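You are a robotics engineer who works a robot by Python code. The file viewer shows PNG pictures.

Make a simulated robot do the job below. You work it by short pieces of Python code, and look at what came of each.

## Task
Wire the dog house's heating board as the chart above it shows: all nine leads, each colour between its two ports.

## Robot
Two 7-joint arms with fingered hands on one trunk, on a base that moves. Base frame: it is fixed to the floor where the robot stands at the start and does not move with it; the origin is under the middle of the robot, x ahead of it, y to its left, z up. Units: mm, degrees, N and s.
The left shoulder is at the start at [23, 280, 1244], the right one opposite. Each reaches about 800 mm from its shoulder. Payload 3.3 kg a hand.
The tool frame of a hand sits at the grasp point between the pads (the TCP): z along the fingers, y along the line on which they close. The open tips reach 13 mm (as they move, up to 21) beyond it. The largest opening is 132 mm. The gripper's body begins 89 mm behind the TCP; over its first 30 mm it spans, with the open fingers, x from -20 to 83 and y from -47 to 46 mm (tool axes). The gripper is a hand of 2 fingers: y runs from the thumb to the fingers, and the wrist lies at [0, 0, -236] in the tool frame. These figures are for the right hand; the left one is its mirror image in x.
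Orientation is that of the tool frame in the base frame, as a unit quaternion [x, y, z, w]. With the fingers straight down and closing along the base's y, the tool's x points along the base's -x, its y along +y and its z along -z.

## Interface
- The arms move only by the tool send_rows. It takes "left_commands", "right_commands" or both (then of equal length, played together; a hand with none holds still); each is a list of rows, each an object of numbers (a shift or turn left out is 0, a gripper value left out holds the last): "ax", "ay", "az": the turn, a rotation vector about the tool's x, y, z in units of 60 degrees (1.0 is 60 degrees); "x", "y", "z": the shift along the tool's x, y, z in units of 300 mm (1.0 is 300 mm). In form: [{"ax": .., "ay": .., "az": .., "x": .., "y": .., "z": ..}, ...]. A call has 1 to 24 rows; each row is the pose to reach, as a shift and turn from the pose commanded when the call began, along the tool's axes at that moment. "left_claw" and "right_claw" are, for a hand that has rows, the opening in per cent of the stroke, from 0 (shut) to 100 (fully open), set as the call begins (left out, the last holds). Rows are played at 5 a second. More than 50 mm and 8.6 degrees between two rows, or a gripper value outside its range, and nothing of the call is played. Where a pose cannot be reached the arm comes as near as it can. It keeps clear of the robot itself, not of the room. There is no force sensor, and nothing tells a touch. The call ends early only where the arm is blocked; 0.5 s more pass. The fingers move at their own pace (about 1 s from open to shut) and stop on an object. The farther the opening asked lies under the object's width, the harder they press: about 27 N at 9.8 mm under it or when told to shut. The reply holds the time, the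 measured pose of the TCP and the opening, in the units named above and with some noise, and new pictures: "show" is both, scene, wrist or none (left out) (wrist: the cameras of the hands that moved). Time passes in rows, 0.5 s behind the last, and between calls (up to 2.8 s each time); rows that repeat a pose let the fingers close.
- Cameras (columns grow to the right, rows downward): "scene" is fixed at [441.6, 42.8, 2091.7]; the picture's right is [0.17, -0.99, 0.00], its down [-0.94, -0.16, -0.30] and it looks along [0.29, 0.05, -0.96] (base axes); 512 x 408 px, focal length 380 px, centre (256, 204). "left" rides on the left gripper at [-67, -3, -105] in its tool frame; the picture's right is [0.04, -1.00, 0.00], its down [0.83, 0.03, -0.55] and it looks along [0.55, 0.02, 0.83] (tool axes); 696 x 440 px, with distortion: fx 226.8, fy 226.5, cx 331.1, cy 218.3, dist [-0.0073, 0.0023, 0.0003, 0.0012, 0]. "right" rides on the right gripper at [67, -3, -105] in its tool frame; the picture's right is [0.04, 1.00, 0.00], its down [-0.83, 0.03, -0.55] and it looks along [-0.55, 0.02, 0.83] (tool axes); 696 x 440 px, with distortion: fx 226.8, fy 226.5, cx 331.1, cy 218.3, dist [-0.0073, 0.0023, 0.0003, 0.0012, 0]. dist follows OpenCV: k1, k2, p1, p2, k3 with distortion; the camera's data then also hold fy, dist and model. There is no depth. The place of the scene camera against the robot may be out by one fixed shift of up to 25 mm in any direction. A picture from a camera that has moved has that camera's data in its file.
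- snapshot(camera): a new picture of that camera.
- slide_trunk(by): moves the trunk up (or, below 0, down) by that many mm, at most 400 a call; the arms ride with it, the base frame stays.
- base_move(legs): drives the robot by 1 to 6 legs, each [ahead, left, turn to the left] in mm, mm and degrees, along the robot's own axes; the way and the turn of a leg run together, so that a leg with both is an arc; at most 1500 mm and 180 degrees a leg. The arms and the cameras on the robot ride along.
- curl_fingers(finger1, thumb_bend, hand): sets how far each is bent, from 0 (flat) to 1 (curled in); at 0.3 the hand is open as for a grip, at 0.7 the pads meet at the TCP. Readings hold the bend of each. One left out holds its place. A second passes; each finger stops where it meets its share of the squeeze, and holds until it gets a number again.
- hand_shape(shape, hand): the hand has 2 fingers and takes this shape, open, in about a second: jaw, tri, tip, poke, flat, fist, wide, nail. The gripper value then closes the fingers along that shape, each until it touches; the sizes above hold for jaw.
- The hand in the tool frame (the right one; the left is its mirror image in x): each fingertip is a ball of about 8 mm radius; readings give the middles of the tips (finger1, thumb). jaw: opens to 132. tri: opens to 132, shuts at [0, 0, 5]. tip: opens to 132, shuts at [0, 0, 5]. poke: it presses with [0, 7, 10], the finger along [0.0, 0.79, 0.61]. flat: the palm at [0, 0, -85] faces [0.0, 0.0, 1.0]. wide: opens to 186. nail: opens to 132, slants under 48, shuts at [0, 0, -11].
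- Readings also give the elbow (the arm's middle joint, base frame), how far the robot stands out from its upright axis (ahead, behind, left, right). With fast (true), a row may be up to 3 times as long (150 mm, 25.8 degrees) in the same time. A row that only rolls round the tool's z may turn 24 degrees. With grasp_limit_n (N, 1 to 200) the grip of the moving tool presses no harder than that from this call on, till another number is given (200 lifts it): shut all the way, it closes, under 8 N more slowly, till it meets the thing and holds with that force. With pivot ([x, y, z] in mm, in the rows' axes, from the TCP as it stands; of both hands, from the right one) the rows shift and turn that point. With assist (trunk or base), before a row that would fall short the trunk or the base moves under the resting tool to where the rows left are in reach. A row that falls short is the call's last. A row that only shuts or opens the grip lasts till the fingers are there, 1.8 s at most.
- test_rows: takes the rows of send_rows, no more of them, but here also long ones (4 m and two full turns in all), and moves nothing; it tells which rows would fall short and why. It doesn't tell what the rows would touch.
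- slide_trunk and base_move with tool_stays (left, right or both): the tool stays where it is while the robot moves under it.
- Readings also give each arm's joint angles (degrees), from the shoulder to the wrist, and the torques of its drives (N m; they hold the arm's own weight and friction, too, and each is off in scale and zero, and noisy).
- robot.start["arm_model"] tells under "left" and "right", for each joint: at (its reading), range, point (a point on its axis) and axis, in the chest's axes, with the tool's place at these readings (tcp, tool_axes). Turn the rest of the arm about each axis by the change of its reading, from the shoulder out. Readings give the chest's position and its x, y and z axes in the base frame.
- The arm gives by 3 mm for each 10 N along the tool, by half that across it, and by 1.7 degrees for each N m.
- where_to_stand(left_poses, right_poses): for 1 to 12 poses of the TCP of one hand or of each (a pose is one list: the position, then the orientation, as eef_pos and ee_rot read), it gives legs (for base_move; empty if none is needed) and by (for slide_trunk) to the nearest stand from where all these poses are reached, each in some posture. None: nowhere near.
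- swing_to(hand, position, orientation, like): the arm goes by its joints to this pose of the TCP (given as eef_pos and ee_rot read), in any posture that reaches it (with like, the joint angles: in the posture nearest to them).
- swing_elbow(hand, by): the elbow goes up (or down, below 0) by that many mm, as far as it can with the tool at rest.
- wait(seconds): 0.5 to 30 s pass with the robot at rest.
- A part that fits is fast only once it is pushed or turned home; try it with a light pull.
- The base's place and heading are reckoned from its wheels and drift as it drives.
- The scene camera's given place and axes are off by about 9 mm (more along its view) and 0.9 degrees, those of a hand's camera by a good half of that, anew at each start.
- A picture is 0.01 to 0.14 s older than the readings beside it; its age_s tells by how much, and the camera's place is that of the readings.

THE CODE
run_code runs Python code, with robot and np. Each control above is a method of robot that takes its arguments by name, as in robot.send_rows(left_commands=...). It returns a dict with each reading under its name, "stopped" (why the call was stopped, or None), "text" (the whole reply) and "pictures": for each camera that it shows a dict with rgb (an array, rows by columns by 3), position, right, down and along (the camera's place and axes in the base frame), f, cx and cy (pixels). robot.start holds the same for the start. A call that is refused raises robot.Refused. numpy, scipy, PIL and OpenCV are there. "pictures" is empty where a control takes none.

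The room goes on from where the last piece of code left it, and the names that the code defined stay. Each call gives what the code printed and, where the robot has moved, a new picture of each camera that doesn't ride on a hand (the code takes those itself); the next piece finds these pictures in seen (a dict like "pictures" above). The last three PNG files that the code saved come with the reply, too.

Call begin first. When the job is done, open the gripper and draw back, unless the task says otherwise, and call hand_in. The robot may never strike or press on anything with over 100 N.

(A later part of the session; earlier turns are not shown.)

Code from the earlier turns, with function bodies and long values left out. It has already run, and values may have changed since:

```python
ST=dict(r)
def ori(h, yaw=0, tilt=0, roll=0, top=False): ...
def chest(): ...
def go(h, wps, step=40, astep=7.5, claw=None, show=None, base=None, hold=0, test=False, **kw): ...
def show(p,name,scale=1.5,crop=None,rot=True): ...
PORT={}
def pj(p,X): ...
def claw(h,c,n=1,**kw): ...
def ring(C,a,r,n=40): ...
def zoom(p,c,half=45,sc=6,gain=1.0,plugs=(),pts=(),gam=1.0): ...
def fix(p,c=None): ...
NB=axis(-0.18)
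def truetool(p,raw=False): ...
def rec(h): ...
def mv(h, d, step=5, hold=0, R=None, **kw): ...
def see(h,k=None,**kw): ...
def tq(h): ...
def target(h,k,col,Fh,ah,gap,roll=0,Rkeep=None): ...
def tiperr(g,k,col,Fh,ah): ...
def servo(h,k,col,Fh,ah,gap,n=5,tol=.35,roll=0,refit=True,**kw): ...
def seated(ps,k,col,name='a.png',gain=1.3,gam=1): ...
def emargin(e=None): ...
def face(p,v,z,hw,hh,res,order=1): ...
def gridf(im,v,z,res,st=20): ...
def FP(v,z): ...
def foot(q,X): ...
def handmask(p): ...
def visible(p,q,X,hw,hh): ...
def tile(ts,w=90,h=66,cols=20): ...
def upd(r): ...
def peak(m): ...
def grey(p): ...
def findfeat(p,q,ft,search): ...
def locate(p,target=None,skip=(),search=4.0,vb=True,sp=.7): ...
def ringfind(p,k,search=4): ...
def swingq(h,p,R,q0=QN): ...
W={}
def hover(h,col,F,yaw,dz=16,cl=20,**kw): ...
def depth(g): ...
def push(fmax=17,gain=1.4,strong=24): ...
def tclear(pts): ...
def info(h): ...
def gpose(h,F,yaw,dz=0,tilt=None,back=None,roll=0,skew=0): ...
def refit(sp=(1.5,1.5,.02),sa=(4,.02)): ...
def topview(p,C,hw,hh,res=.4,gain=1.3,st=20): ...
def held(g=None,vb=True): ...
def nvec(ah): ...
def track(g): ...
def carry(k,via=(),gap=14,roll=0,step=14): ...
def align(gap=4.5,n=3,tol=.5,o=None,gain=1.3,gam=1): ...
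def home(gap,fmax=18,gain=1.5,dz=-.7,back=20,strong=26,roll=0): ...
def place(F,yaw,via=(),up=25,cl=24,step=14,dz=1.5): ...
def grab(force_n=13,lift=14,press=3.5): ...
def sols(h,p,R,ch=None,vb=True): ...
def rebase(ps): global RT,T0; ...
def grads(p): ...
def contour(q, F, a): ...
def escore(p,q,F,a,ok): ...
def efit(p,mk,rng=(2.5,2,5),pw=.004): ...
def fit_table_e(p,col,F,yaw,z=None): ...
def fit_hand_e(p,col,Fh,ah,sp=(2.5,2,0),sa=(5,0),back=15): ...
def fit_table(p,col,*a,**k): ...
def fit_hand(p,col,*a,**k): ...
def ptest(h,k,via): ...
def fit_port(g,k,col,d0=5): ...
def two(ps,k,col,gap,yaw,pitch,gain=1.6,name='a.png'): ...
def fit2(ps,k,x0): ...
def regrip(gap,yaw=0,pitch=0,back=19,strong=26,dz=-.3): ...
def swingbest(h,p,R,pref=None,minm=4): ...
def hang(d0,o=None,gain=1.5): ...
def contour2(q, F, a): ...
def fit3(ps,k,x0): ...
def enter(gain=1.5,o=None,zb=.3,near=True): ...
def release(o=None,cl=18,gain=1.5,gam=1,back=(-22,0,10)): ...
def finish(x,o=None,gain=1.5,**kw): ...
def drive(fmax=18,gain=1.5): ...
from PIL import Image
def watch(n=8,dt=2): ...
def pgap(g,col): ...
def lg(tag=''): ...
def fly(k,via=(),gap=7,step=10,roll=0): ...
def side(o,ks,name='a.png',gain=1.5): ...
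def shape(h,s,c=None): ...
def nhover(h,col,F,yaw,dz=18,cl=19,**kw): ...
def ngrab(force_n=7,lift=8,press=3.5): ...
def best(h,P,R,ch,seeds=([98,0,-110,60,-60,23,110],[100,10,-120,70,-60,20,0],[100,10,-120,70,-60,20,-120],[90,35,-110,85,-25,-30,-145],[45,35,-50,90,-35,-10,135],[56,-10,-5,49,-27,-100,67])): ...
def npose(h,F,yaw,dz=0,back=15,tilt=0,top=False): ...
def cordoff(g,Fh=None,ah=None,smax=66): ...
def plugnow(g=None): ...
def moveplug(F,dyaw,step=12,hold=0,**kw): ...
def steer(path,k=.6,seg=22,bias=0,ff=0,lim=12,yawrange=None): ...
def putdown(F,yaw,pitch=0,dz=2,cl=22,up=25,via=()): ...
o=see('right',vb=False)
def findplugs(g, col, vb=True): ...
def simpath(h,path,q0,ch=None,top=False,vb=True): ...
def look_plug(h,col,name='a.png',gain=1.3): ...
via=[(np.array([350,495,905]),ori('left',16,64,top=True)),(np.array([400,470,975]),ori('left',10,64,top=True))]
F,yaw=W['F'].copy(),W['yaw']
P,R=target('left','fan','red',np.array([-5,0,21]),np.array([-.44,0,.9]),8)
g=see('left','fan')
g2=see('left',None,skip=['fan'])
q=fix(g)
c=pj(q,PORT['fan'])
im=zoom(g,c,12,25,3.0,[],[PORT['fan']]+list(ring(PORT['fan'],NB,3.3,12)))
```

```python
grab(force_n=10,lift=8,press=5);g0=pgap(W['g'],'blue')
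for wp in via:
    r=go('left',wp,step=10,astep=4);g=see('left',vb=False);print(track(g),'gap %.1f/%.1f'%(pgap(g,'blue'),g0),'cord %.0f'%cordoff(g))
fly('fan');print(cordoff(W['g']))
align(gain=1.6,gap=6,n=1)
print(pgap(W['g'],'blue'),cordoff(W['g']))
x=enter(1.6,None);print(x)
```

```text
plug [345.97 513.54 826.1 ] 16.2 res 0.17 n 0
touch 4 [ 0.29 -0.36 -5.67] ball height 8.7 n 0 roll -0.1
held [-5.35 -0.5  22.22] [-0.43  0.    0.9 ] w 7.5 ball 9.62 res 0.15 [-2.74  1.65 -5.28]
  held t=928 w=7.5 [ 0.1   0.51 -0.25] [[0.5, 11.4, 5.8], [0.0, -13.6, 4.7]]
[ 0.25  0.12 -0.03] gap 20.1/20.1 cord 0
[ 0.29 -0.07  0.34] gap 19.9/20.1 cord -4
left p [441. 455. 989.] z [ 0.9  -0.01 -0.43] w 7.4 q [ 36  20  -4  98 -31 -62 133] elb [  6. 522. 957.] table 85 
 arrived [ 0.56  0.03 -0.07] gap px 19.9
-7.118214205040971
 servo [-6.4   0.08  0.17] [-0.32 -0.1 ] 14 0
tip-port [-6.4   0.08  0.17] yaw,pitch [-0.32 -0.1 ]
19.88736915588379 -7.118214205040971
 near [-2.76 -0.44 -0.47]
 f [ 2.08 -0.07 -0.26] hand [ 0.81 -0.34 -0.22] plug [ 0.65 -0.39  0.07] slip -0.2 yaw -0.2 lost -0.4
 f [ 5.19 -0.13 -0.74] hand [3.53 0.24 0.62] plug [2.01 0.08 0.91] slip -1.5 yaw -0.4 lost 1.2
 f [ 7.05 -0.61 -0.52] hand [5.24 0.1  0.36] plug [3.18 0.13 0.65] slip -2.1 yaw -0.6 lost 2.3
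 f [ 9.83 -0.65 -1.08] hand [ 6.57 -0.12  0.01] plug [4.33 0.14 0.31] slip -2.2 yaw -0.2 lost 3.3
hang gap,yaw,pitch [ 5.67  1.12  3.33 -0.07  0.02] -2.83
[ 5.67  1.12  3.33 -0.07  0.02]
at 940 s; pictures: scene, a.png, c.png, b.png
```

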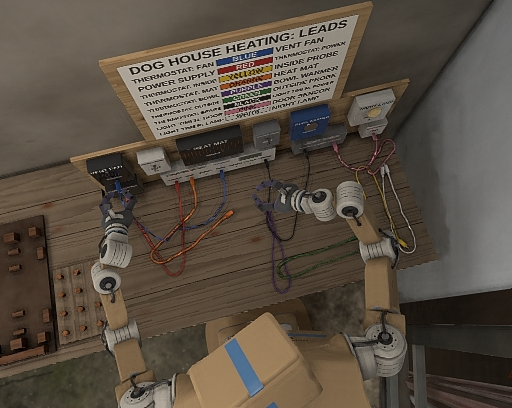

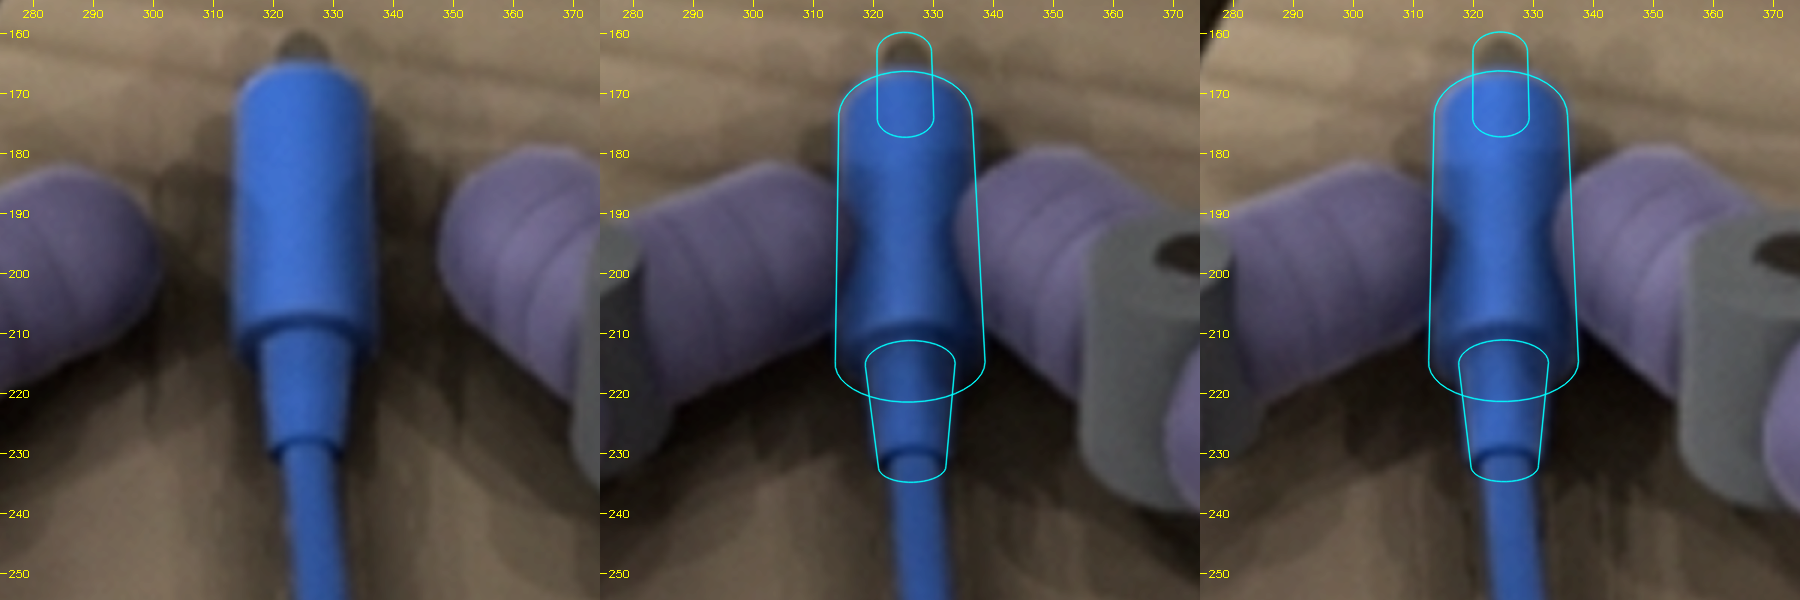

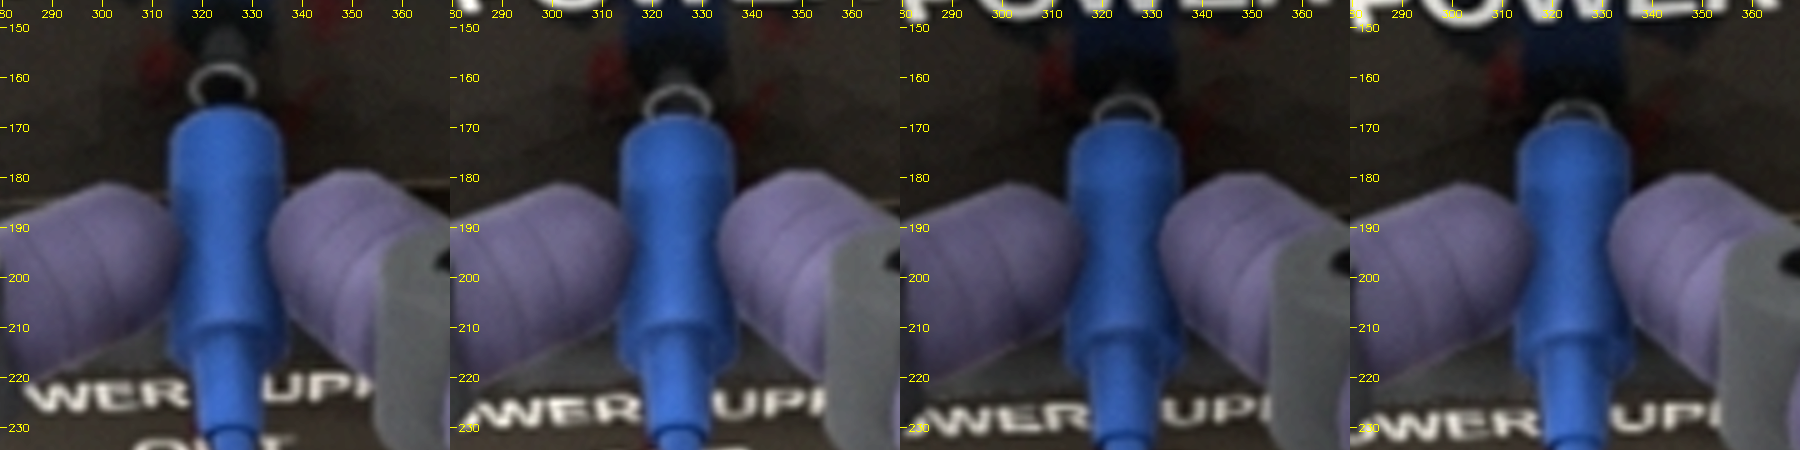

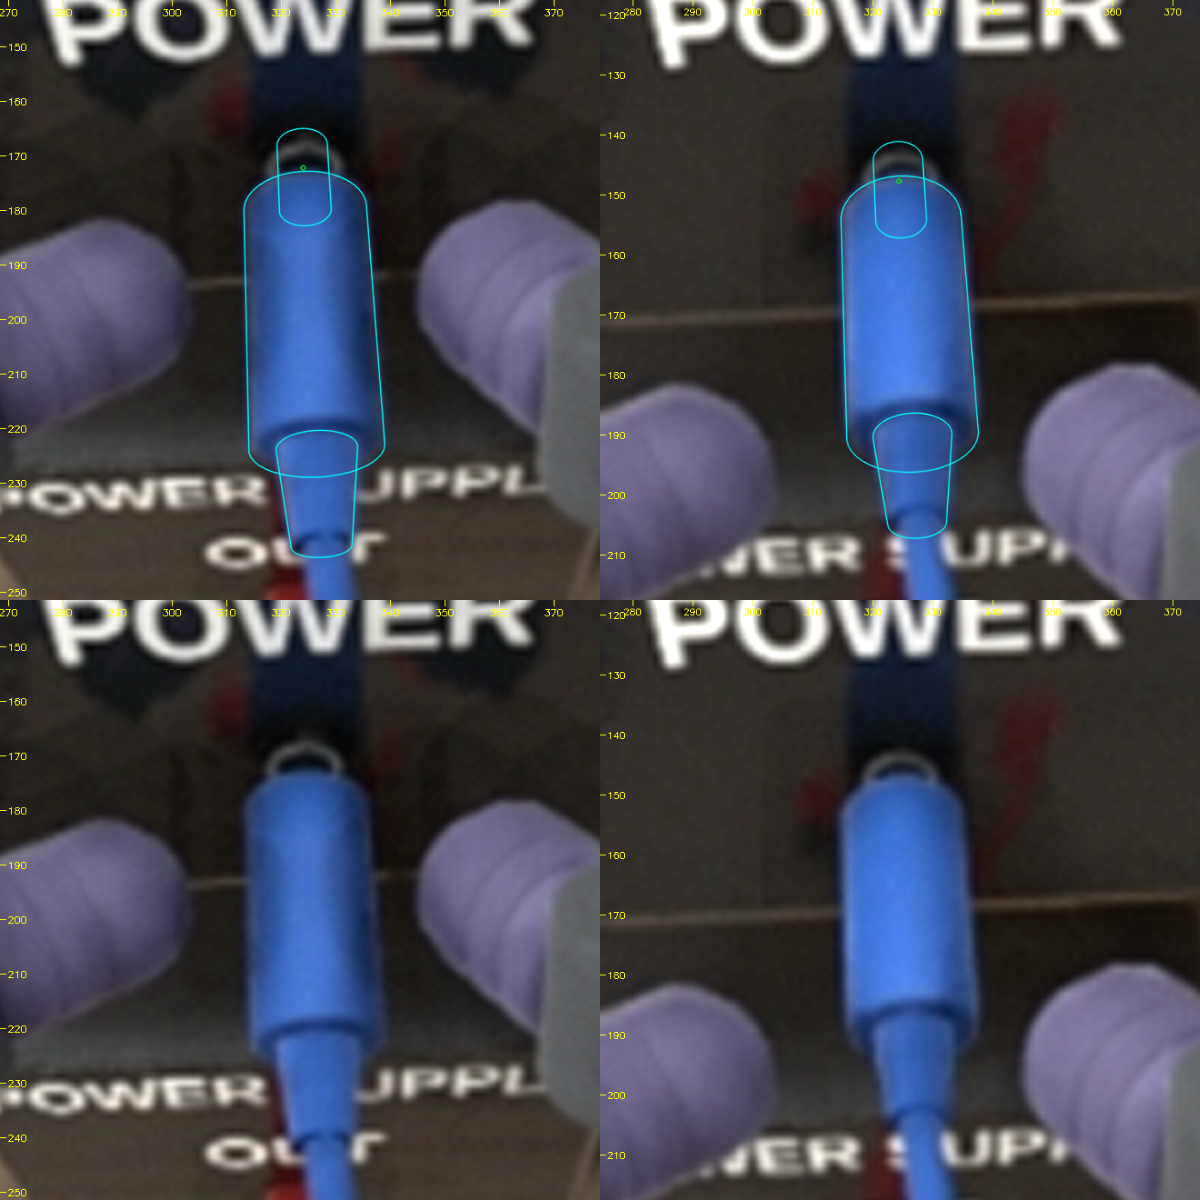

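```python
ok=finish(x,None,1.6,back=20);print(ok);info('left')
```

```text
regrip off [-0.38  0.12 -0.8 ] 14
closed [-0.28  0.07  0.  ] 7.1
levelled (array([ 3.6 , -0.04, -0.63]), array([0.11, 0.08])) [-2.76 -0.65  0.45]
 f [ 6.24 -0.    0.6 ] hand [-4.53  0.29  0.83] plug gap 5.1 slip -0.5
 f [12.03 -0.07  0.49] hand [-2.49 -0.1  -0.23] plug gap 3.1 slip -0.6
 f [ 8.77 -0.37  1.75] hand [ 1.47 -0.32  0.11] plug gap -2.1 slip 0.6
 f [14.57  0.25  2.69] hand [ 1.78 -0.27  0.23] plug gap -1.9 slip 0.1
 f [19.87  1.19  4.05] hand [ 2.22 -0.24  0.13] plug gap -2.2 slip -0.1
unloaded 6.4 [10.14  0.74  2.88]
hang gap,yaw,pitch [ 0.75 -0.86 -3.54 -0.02  0.04] -2.65
True
left p [439. 457. 998.] z [ 0.9  -0.01 -0.44] w 26.6 q [ 38  19  -2  99 -35 -64 134] elb [ 11. 516. 964.] table 86
at 951 s; pictures: scene, a.png, b.png
```

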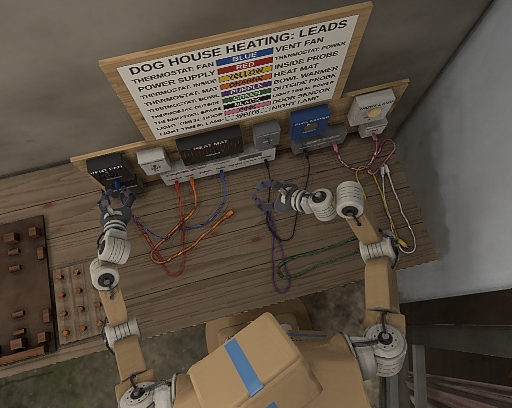

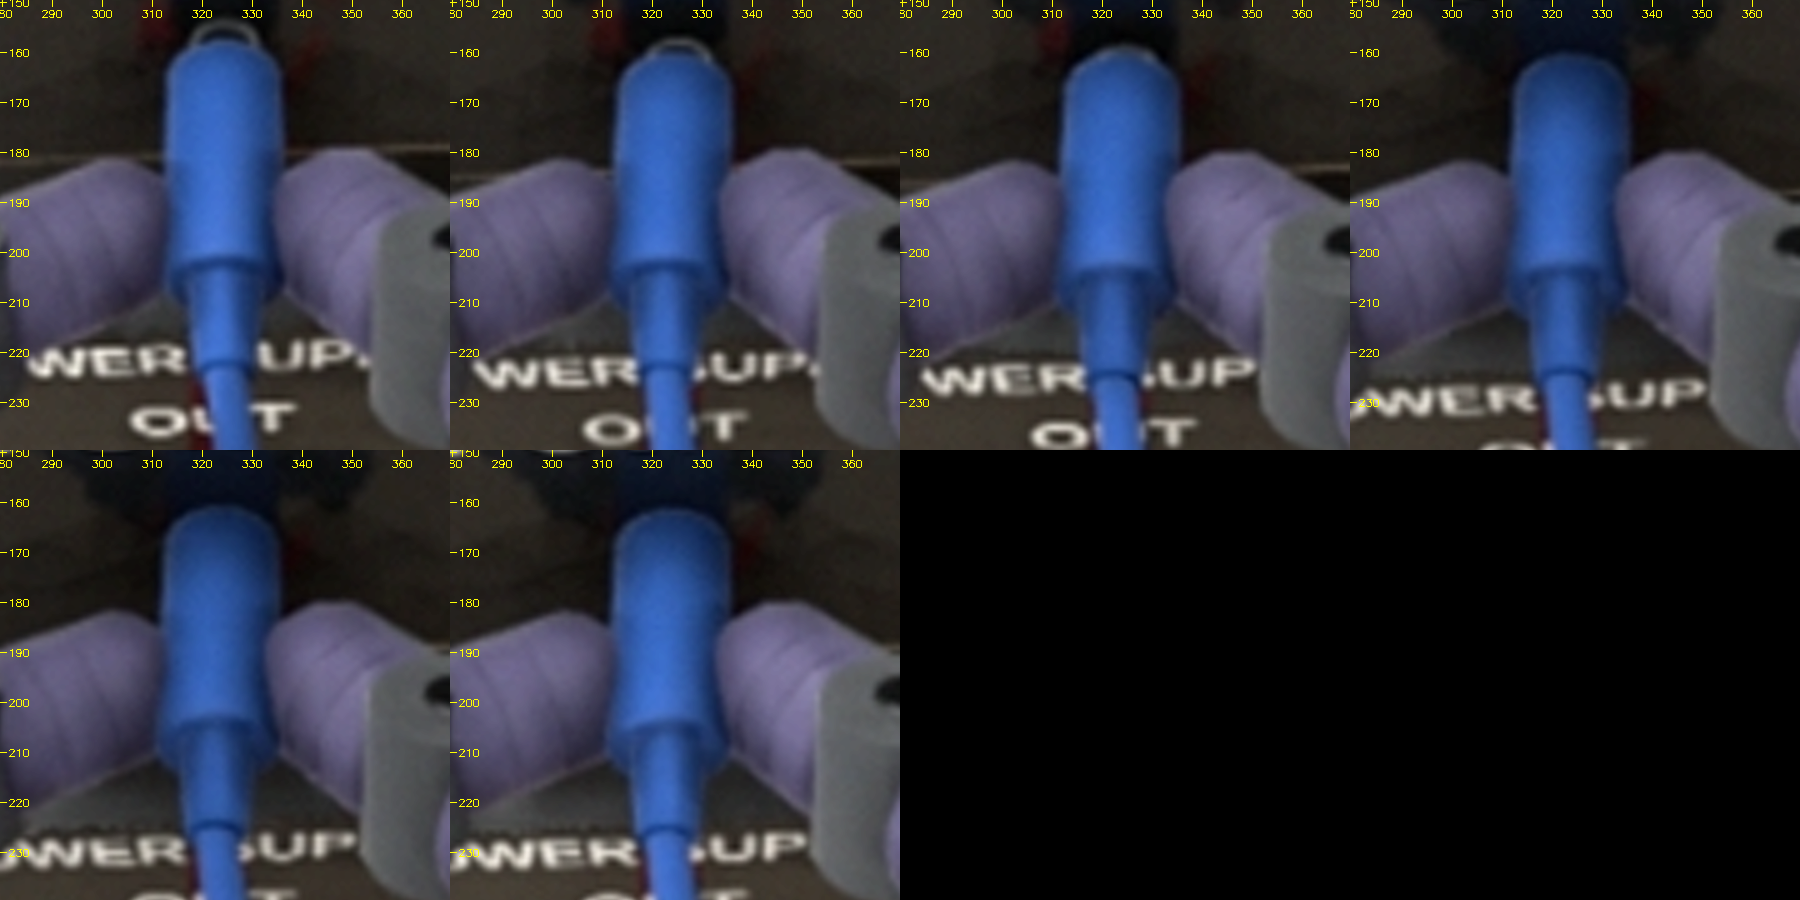

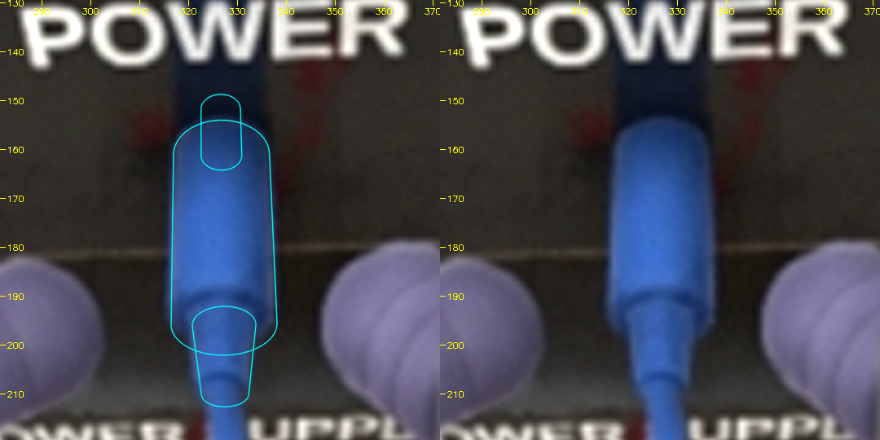

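```python
mv('left',[-45,0,45],step=15)
swingq('left',np.array([250,280,990]),ori('left',0,32,top=True),[119,44,-111,125,-72,-20,-100]);claw('left',100,3);info('left')
g=rec('left');show(g,'a.png',2,rot=False);findplugs(g,'orange')
```

```text
plan [ 129.   13. -115.  116.  -67.   -6.  -78.] 0.0 [  66.  461. 1332.] 17
left p [249. 281. 991.] z [ 0.53 -0.   -0.85] w 24.1 q [ 128   14 -112  117  -70   -6  -77] elb [  71.  469. 1327.] table 325 
left p [250. 280. 991.] z [ 0.53 -0.   -0.85] w 131.4 q [ 127   14 -112  117  -70   -6  -77] elb [  70.  466. 1328.] table 325 
orange [330.5 125.3 826.1] -66.0 res 0.11 189
at 959 s; pictures: scene, a.png
```

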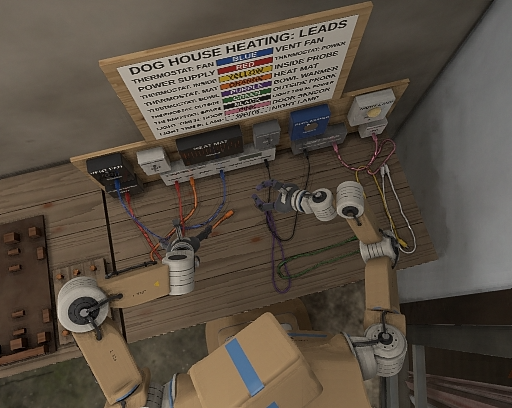

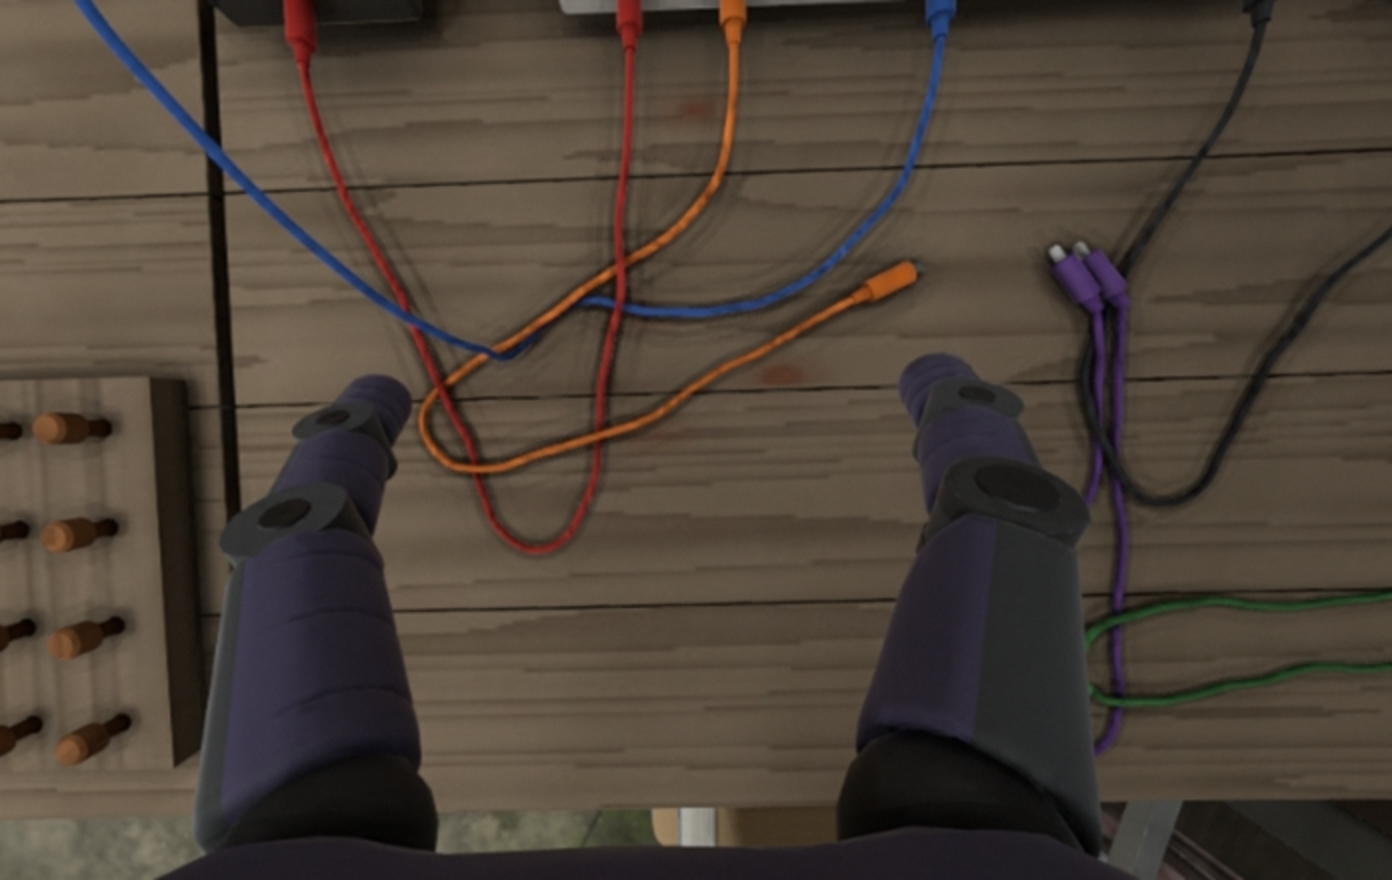

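```python
go('right',(np.array([300,20,1020]),ori('right',45,55,top=True)),step=30)
r=upd(robot.base_move(legs=[[1,-150,0]]));print(chest()[0]);info('left');info('right')
F,yaw=np.array([330.5,125.3,826.1]),-66
shape('left','nail',19)
swingq('left',*npose('left',F-[20,0,0],yaw,80),[104,-5,-125,50,-65,31,-12])
nhover('left','orange',F,yaw)
```

```text
SHORT: right hand out of reach, approached as far as the arm can: row 1 (row 1: joint 5, 7 at its end (1 is at the shoulder); short by 14.0 mm and 3.0 degrees)
[-201.88   -0.32 1169.1 ]
left p [245. 130. 990.] z [ 0.53 -0.   -0.85] w 131.4 q [ 127   14 -112  117  -70   -7  -77] elb [  67.  319. 1325.] table 326 
right p [ 305. -117. 1015.] z [ 0.55  0.61 -0.57] w 12.1 q [ 59  24 -24 102 -84 -27 173] elb [  40. -399. 1043.] table 167 wall 130
plan [ 108.   -5. -132.   47.  -67.   40.  -10.] 0.1 [ 105.  224. 1229.] 15
left p [305. 138. 899.] z [-0.    0.01 -1.  ] w 24.9 q [ 106   -5 -129   46  -70   37  -12] elb [ 105.  225. 1229.] table 270 
left p [325. 138. 836.] z [-0.   -0.01 -1.  ] w 24.9 q [  96  -11 -142   30  -60   46  -12] elb [ 104.  198. 1172.] table 208 
plug [331.3  121.97 826.1 ] -66.1 res 0.11 n 0
at 971 s; pictures: scene, a.png
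```

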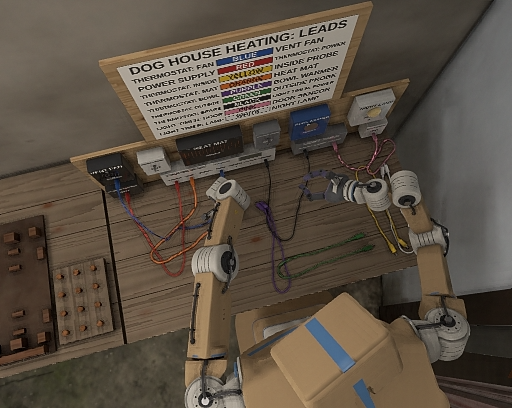

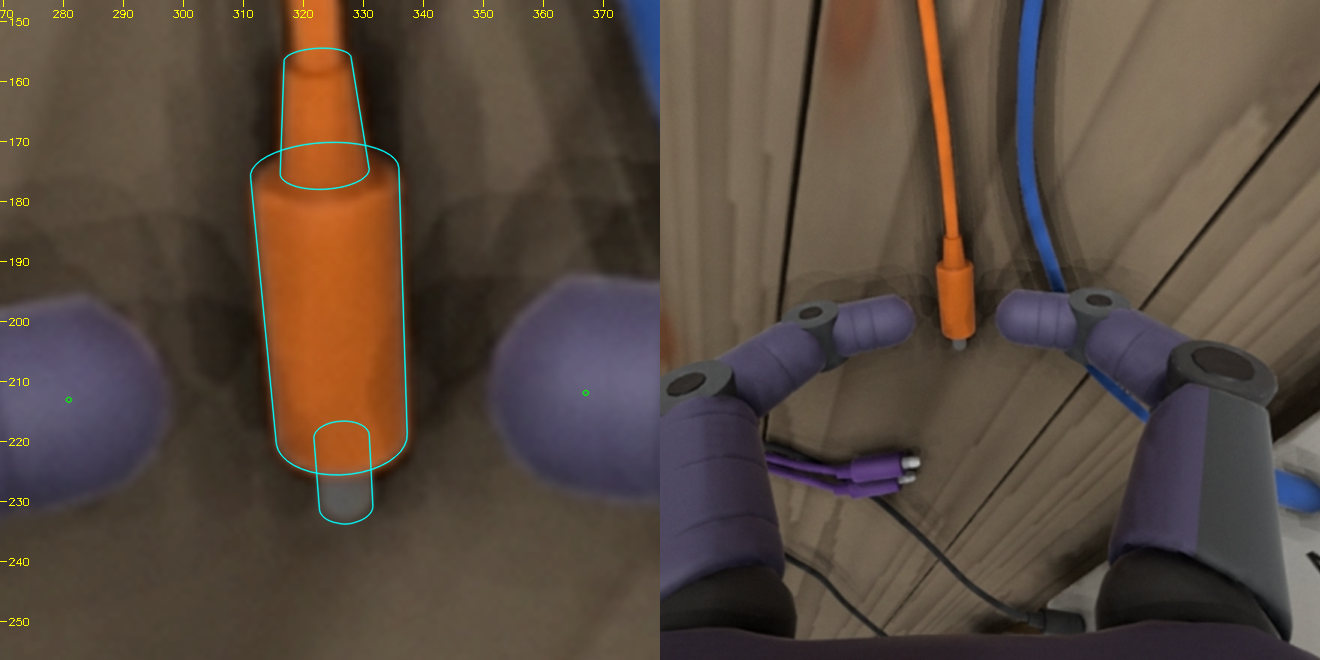

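```python
claw('left',15,2)
ngrab(7,12,press=4.5);print(cordoff(W['g']));assert ST['left_width']>4
steer([(300,110,45),(210,110,80),(120,170,100),(65,270,95),(45,380,50),(40,410,12)],ff=-5,lim=15,yawrange=(140,-60+360) if False else None)
show(W['g'],'b.png',1.5,rot=False)
```

```text
touch 6 [ 1.36 -0.18 -6.37] ball height 8.8 n 0
held [ 15.56  -0.87 -10.29] [ 1.   -0.02  0.  ] w 11.0 ball 7.38 res 0.12 [-0.45  0.01 -3.88]
  held t=979 w=10.4 [-0.22 -0.07 -0.  ] [[-0.3, 12.6, -11.8], [-0.7, -12.5, -11.0]]
-1.4453413189381206
[320. 116. 850.] yaw -69 cord -1 w 10.4 [ 0.2 -0.  -0.2]
[309. 115. 860.] yaw -73 cord -1 w 10.4 [0. 0. 0.]
[298. 110. 869.] yaw -78 cord -1 w 10.4 [0.  0.1 0.4]
[282. 111. 878.] yaw -83 cord -0 w 10.4 [ 0.1 -0.  -0. ]
[265. 110. 886.] yaw -87 cord 0 w 10.4 [-0.  0. -0.]
[247. 110. 894.] yaw -93 cord -0 w 10.4 [-0.  -0.   0.1]
[229. 110. 898.] yaw -98 cord -1 w 10.4 [-0.   0.   0.1]
[209. 111. 906.] yaw -102 cord -1 w 10.4 [ 0.  -0.1 -0.2]
[192. 120. 912.] yaw -107 cord 0 w 10.4 [0.1 0.  0.2]
[173. 135. 912.] yaw -113 cord 0 w 10.4 [0.  0.  0.2]
[157. 146. 918.] yaw -118 cord -0 w 10.4 [0.1 0.  0.1]
[137. 158. 922.] yaw -122 cord 0 w 10.4 [-0.1 -0.1 -0.3]
[121. 171. 925.] yaw -127 cord 0 w 10.4 [0.  0.  0.2]
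[110. 186. 924.] yaw -133 cord 0 w 10.4 [ 0. -0.  0.]
[101. 204. 927.] yaw -138 cord 0 w 10.4 [0. 0. 0.]
[ 92. 220. 924.] yaw -143 cord -0 w 10.4 [0.  0.  0.1]
[ 85. 237. 923.] yaw -148 cord -0 w 10.4 [0.  0.  0.1]
[ 75. 253. 923.] yaw -153 cord 0 w 10.4 [-0.1 -0.   0. ]
[ 66. 269. 920.] yaw -158 cord 0 w 10.4 [-0.  -0.  -0.1]
[ 62. 289. 913.] yaw -163 cord 0 w 10.4 [ 0.  -0.1 -0.3]
[ 58. 307. 906.] yaw -168 cord -0 w 10.4 [0.  0.1 0.2]
[ 54. 324. 898.] yaw -173 cord -1 w 10.4 [0.  0.  0.1]
[ 52. 344. 893.] yaw -178 cord -1 w 10.4 [ 0. -0. -0.]
[ 47. 362. 883.] yaw 178 cord -1 w 10.4 [ 0.  -0.  -0.1]
[ 45. 380. 875.] yaw 173 cord -1 w 10.3 [-0.1 -0.   0. ]
[ 45. 388. 863.] yaw 169 cord -1 w 10.3 [-0.1 -0.  -0. ]
[ 41. 401. 852.] yaw 165 cord -2 w 10.3 [-0.1 -0.  -0. ]
[ 39. 412. 838.] yaw 161 cord -3 w 10.3 [-0.3 -0.   0.1]
left p [ 54. 408. 828.] z [-0.  0. -1.] w 10.3 q [ 120   74 -134  130  -72   -6 -144] elb [ -70.  552. 1202.] table 199
at 1009 s; pictures: scene, a.png, b.png
```

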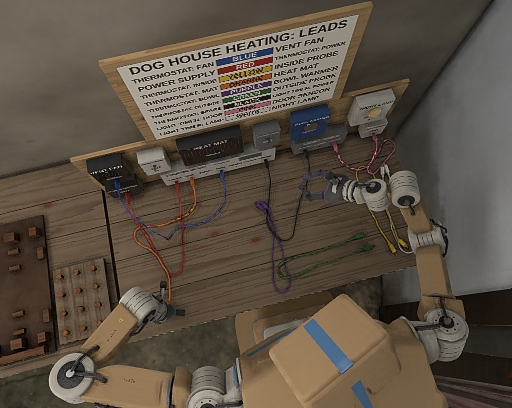

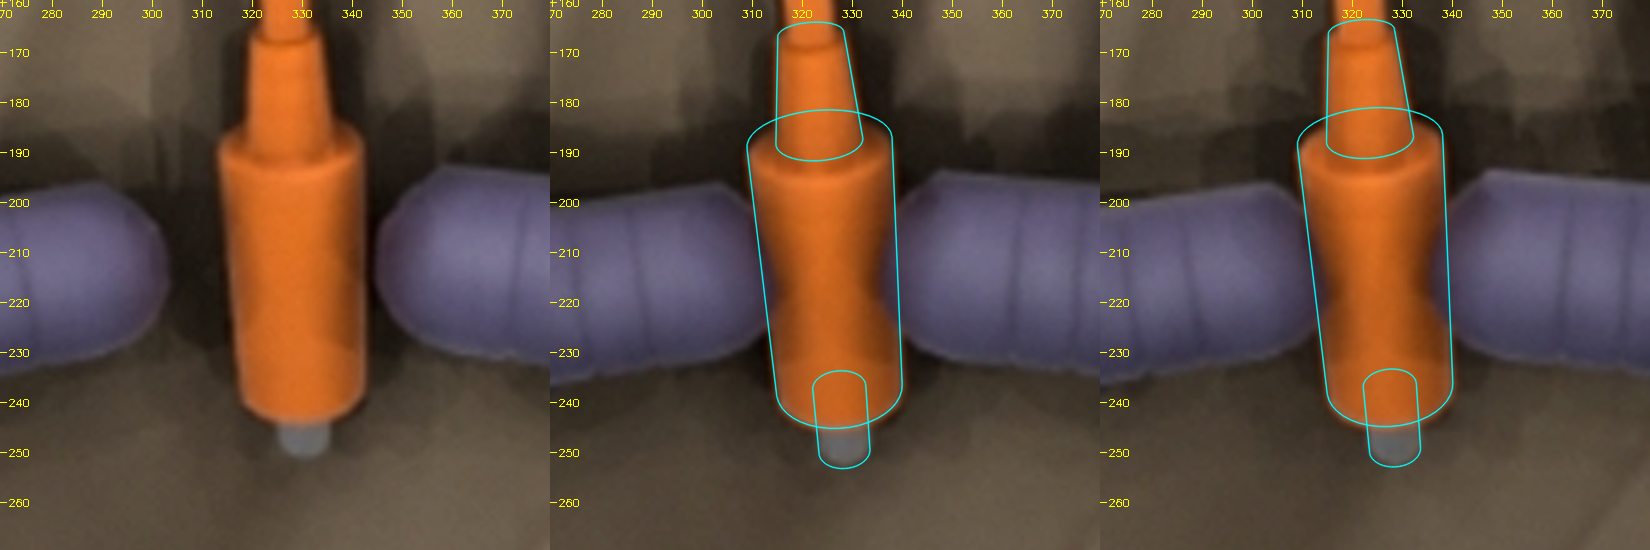

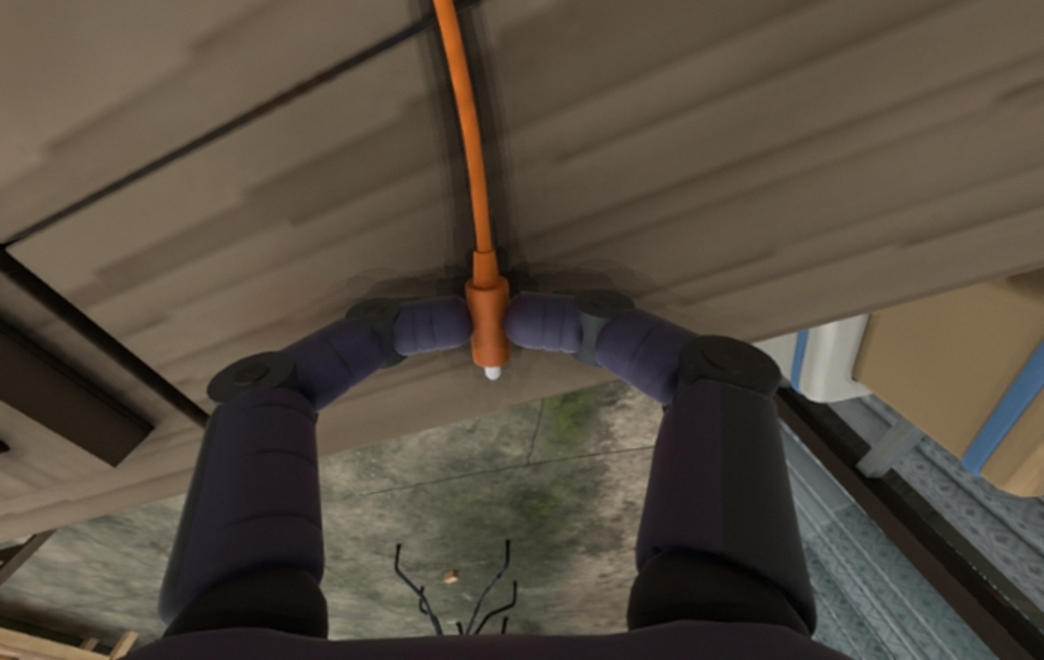

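```python
Po,Ro=np.array([290,200,960]),ori('right',80,45,top=True)
sols('right',Po,Ro)
swingbest('right',Po,Ro);claw('right',100,3);info('right')
o=rec('right');show(o,'a.png',2,rot=False)
```

```text
Traceback (most recent call last):
  File "code149", line 4, in <module>
    swingbest('right',Po,Ro);claw('right',100,3);info('right')
    ~~~~~~~~~^^^^^^^^^^^^^^^
  File "code85", line 4, in swingbest
    s=max(S,key=lambda s:s[2]);print('choose',s[0].round(0),'margin',round(s[2]));return swing(h,np.array(p,float),R,s[0])
ValueError: max() iterable argument is empty
at 1009 s; pictures: none, as the robot has not moved
```

```python
Po,Ro=np.array([250,170,950]),ori('right',85,62,top=True)
sols('right',Po,Ro)
swingbest('right',Po,Ro);claw('right',100,3);info('right')
o=rec('right');show(o,'a.png',2,rot=False)
```

```text
[  97.   -6. -127.   64.    9.   20. -167.] elb [  94. -237. 1180.] margin 5 table 193 wall 314
   [ 65. -10. -46.  50. -60.  -6. 125.] elb [  69. -218. 1062.] margin 13 table 187 wall 323
   [ 74.  -4. -71.  58. -44.   9. 144.] elb [  83. -244. 1091.] margin 19 table 193 wall 303
choose [ 74.  -4. -71.  58. -44.   9. 144.] margin 19
right p [249. 170. 949.] z [ 0.08  0.88 -0.47] w 12.1 q [ 72  -3 -68  59 -46   6 142] elb [  79. -248. 1088.] table 195 wall 297
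right p [249. 169. 950.] z [ 0.08  0.88 -0.47] w 132.1 q [ 72  -3 -68  59 -46   6 142] elb [  79. -248. 1088.] table 195 wall 297
at 1013 s; pictures: scene, a.png
```

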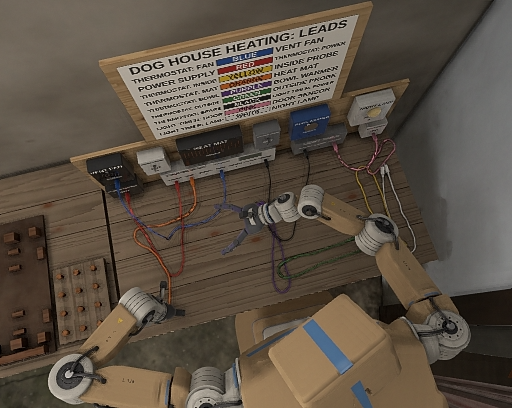

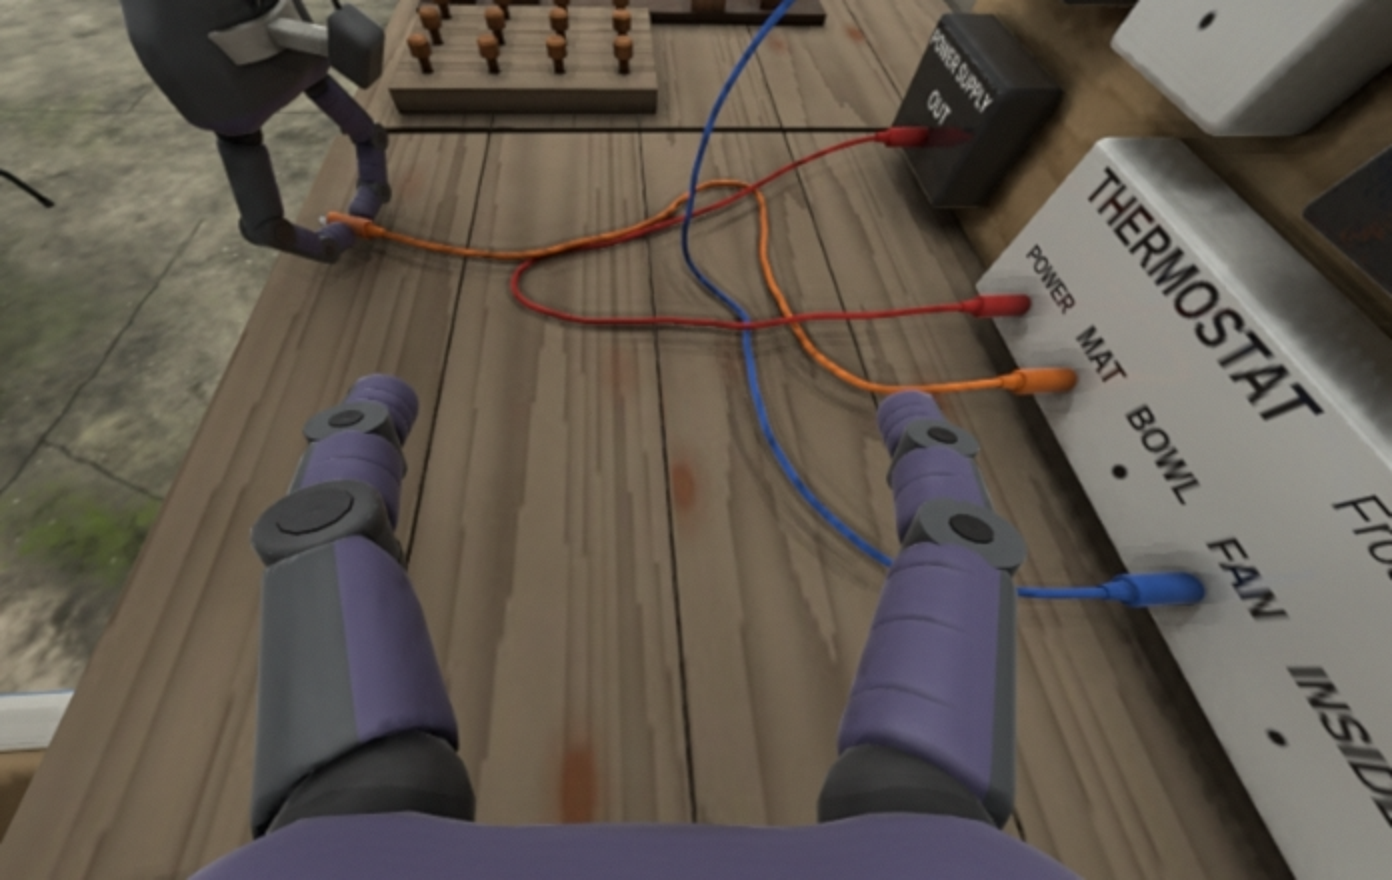

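```python
claw('right',10,1);mv('right',[30,-90,40],step=25)
steer([(25,460,6),(15,400,4),(15,300,4),(25,200,4)],ff=1,lim=10,seg=26)
o=rec('right');show(o,'a.png',2,rot=False)
```

```text
[ 32. 435. 835.] yaw 164 cord -0 w 10.3 [-0.  -0.   0.2]
[ 25. 460. 833.] yaw 165 cord 0 w 10.3 [ 0.  -0.   0.1]
[ 22. 441. 829.] yaw 166 cord -3 w 10.3 [-0.  -0.  -0.2]
[ 19. 418. 832.] yaw 169 cord -5 w 10.3 [ 0.   0.  -0.2]
[ 16. 400. 831.] yaw 173 cord -5 w 10.3 [ 0.   0.1 -0. ]
[ 14. 375. 829.] yaw 177 cord -6 w 10.3 [-0.  -0.   0.2]
[ 15. 351. 830.] yaw -178 cord -5 w 10.3 [ 0.1  0.  -0.1]
[ 14. 323. 829.] yaw -174 cord -9 w 10.3 [ 0.  -0.  -0.2]
[ 17. 301. 831.] yaw -168 cord -8 w 10.3 [ 0.1  0.1 -0.1]
[ 16. 274. 831.] yaw -162 cord -9 w 10.3 [-0.1 -0.   0.3]
[ 21. 251. 829.] yaw -156 cord -9 w 10.3 [ 0.1 -0.   0.1]
[ 22. 225. 830.] yaw -149 cord -8 w 10.3 [ 0.  -0.  -0.3]
[ 25. 199. 831.] yaw -144 cord -7 w 10.3 [-0.2  0.   0.2]
left p [ 37. 208. 821.] z [-0.01 -0.   -1.  ] w 10.3 q [ 102   27 -118  139  -67  -11  -35] elb [  94.  381. 1209.] table 191
at 1030 s; pictures: scene, a.png
```

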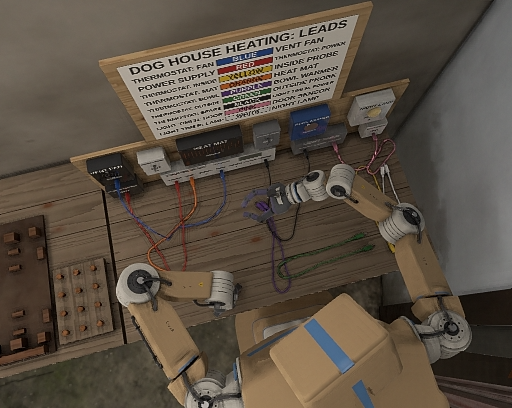

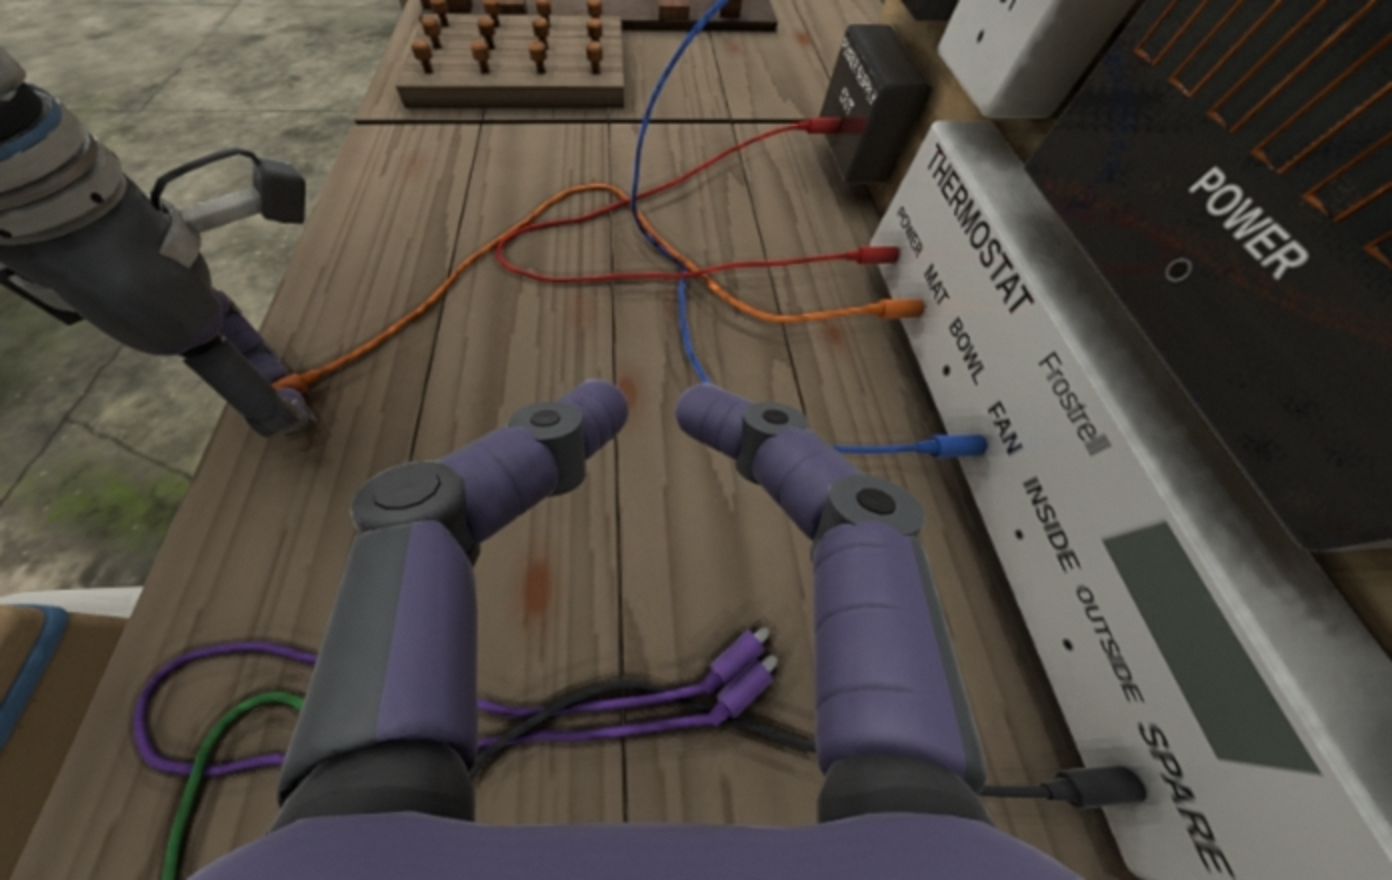

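```python
steer([(28,130,4),(35,85,4)],ff=1,lim=10,seg=24)
o=rec('right');show(o,'a.png',2,rot=False)
```

```text
[ 26. 175. 831.] yaw -138 cord -7 w 10.3 [ 0.   0.1 -0.1]
[ 27. 153. 831.] yaw -133 cord -5 w 10.3 [ 0.1 -0.1 -0.2]
[ 26. 131. 827.] yaw -129 cord -4 w 10.3 [ 0.  -0.   0.2]
[ 31. 108. 830.] yaw -126 cord -3 w 10.3 [ 0.   0.1 -0. ]
[ 35.  85. 831.] yaw -123 cord -1 w 10.3 [0.  0.  0.4]
left p [ 45.  99. 822.] z [ 0. -0. -1.] w 10.3 q [ 100    5 -112  124  -68   -5   -5] elb [ 115.  271. 1206.] table 191
at 1035 s; pictures: scene, a.png
```

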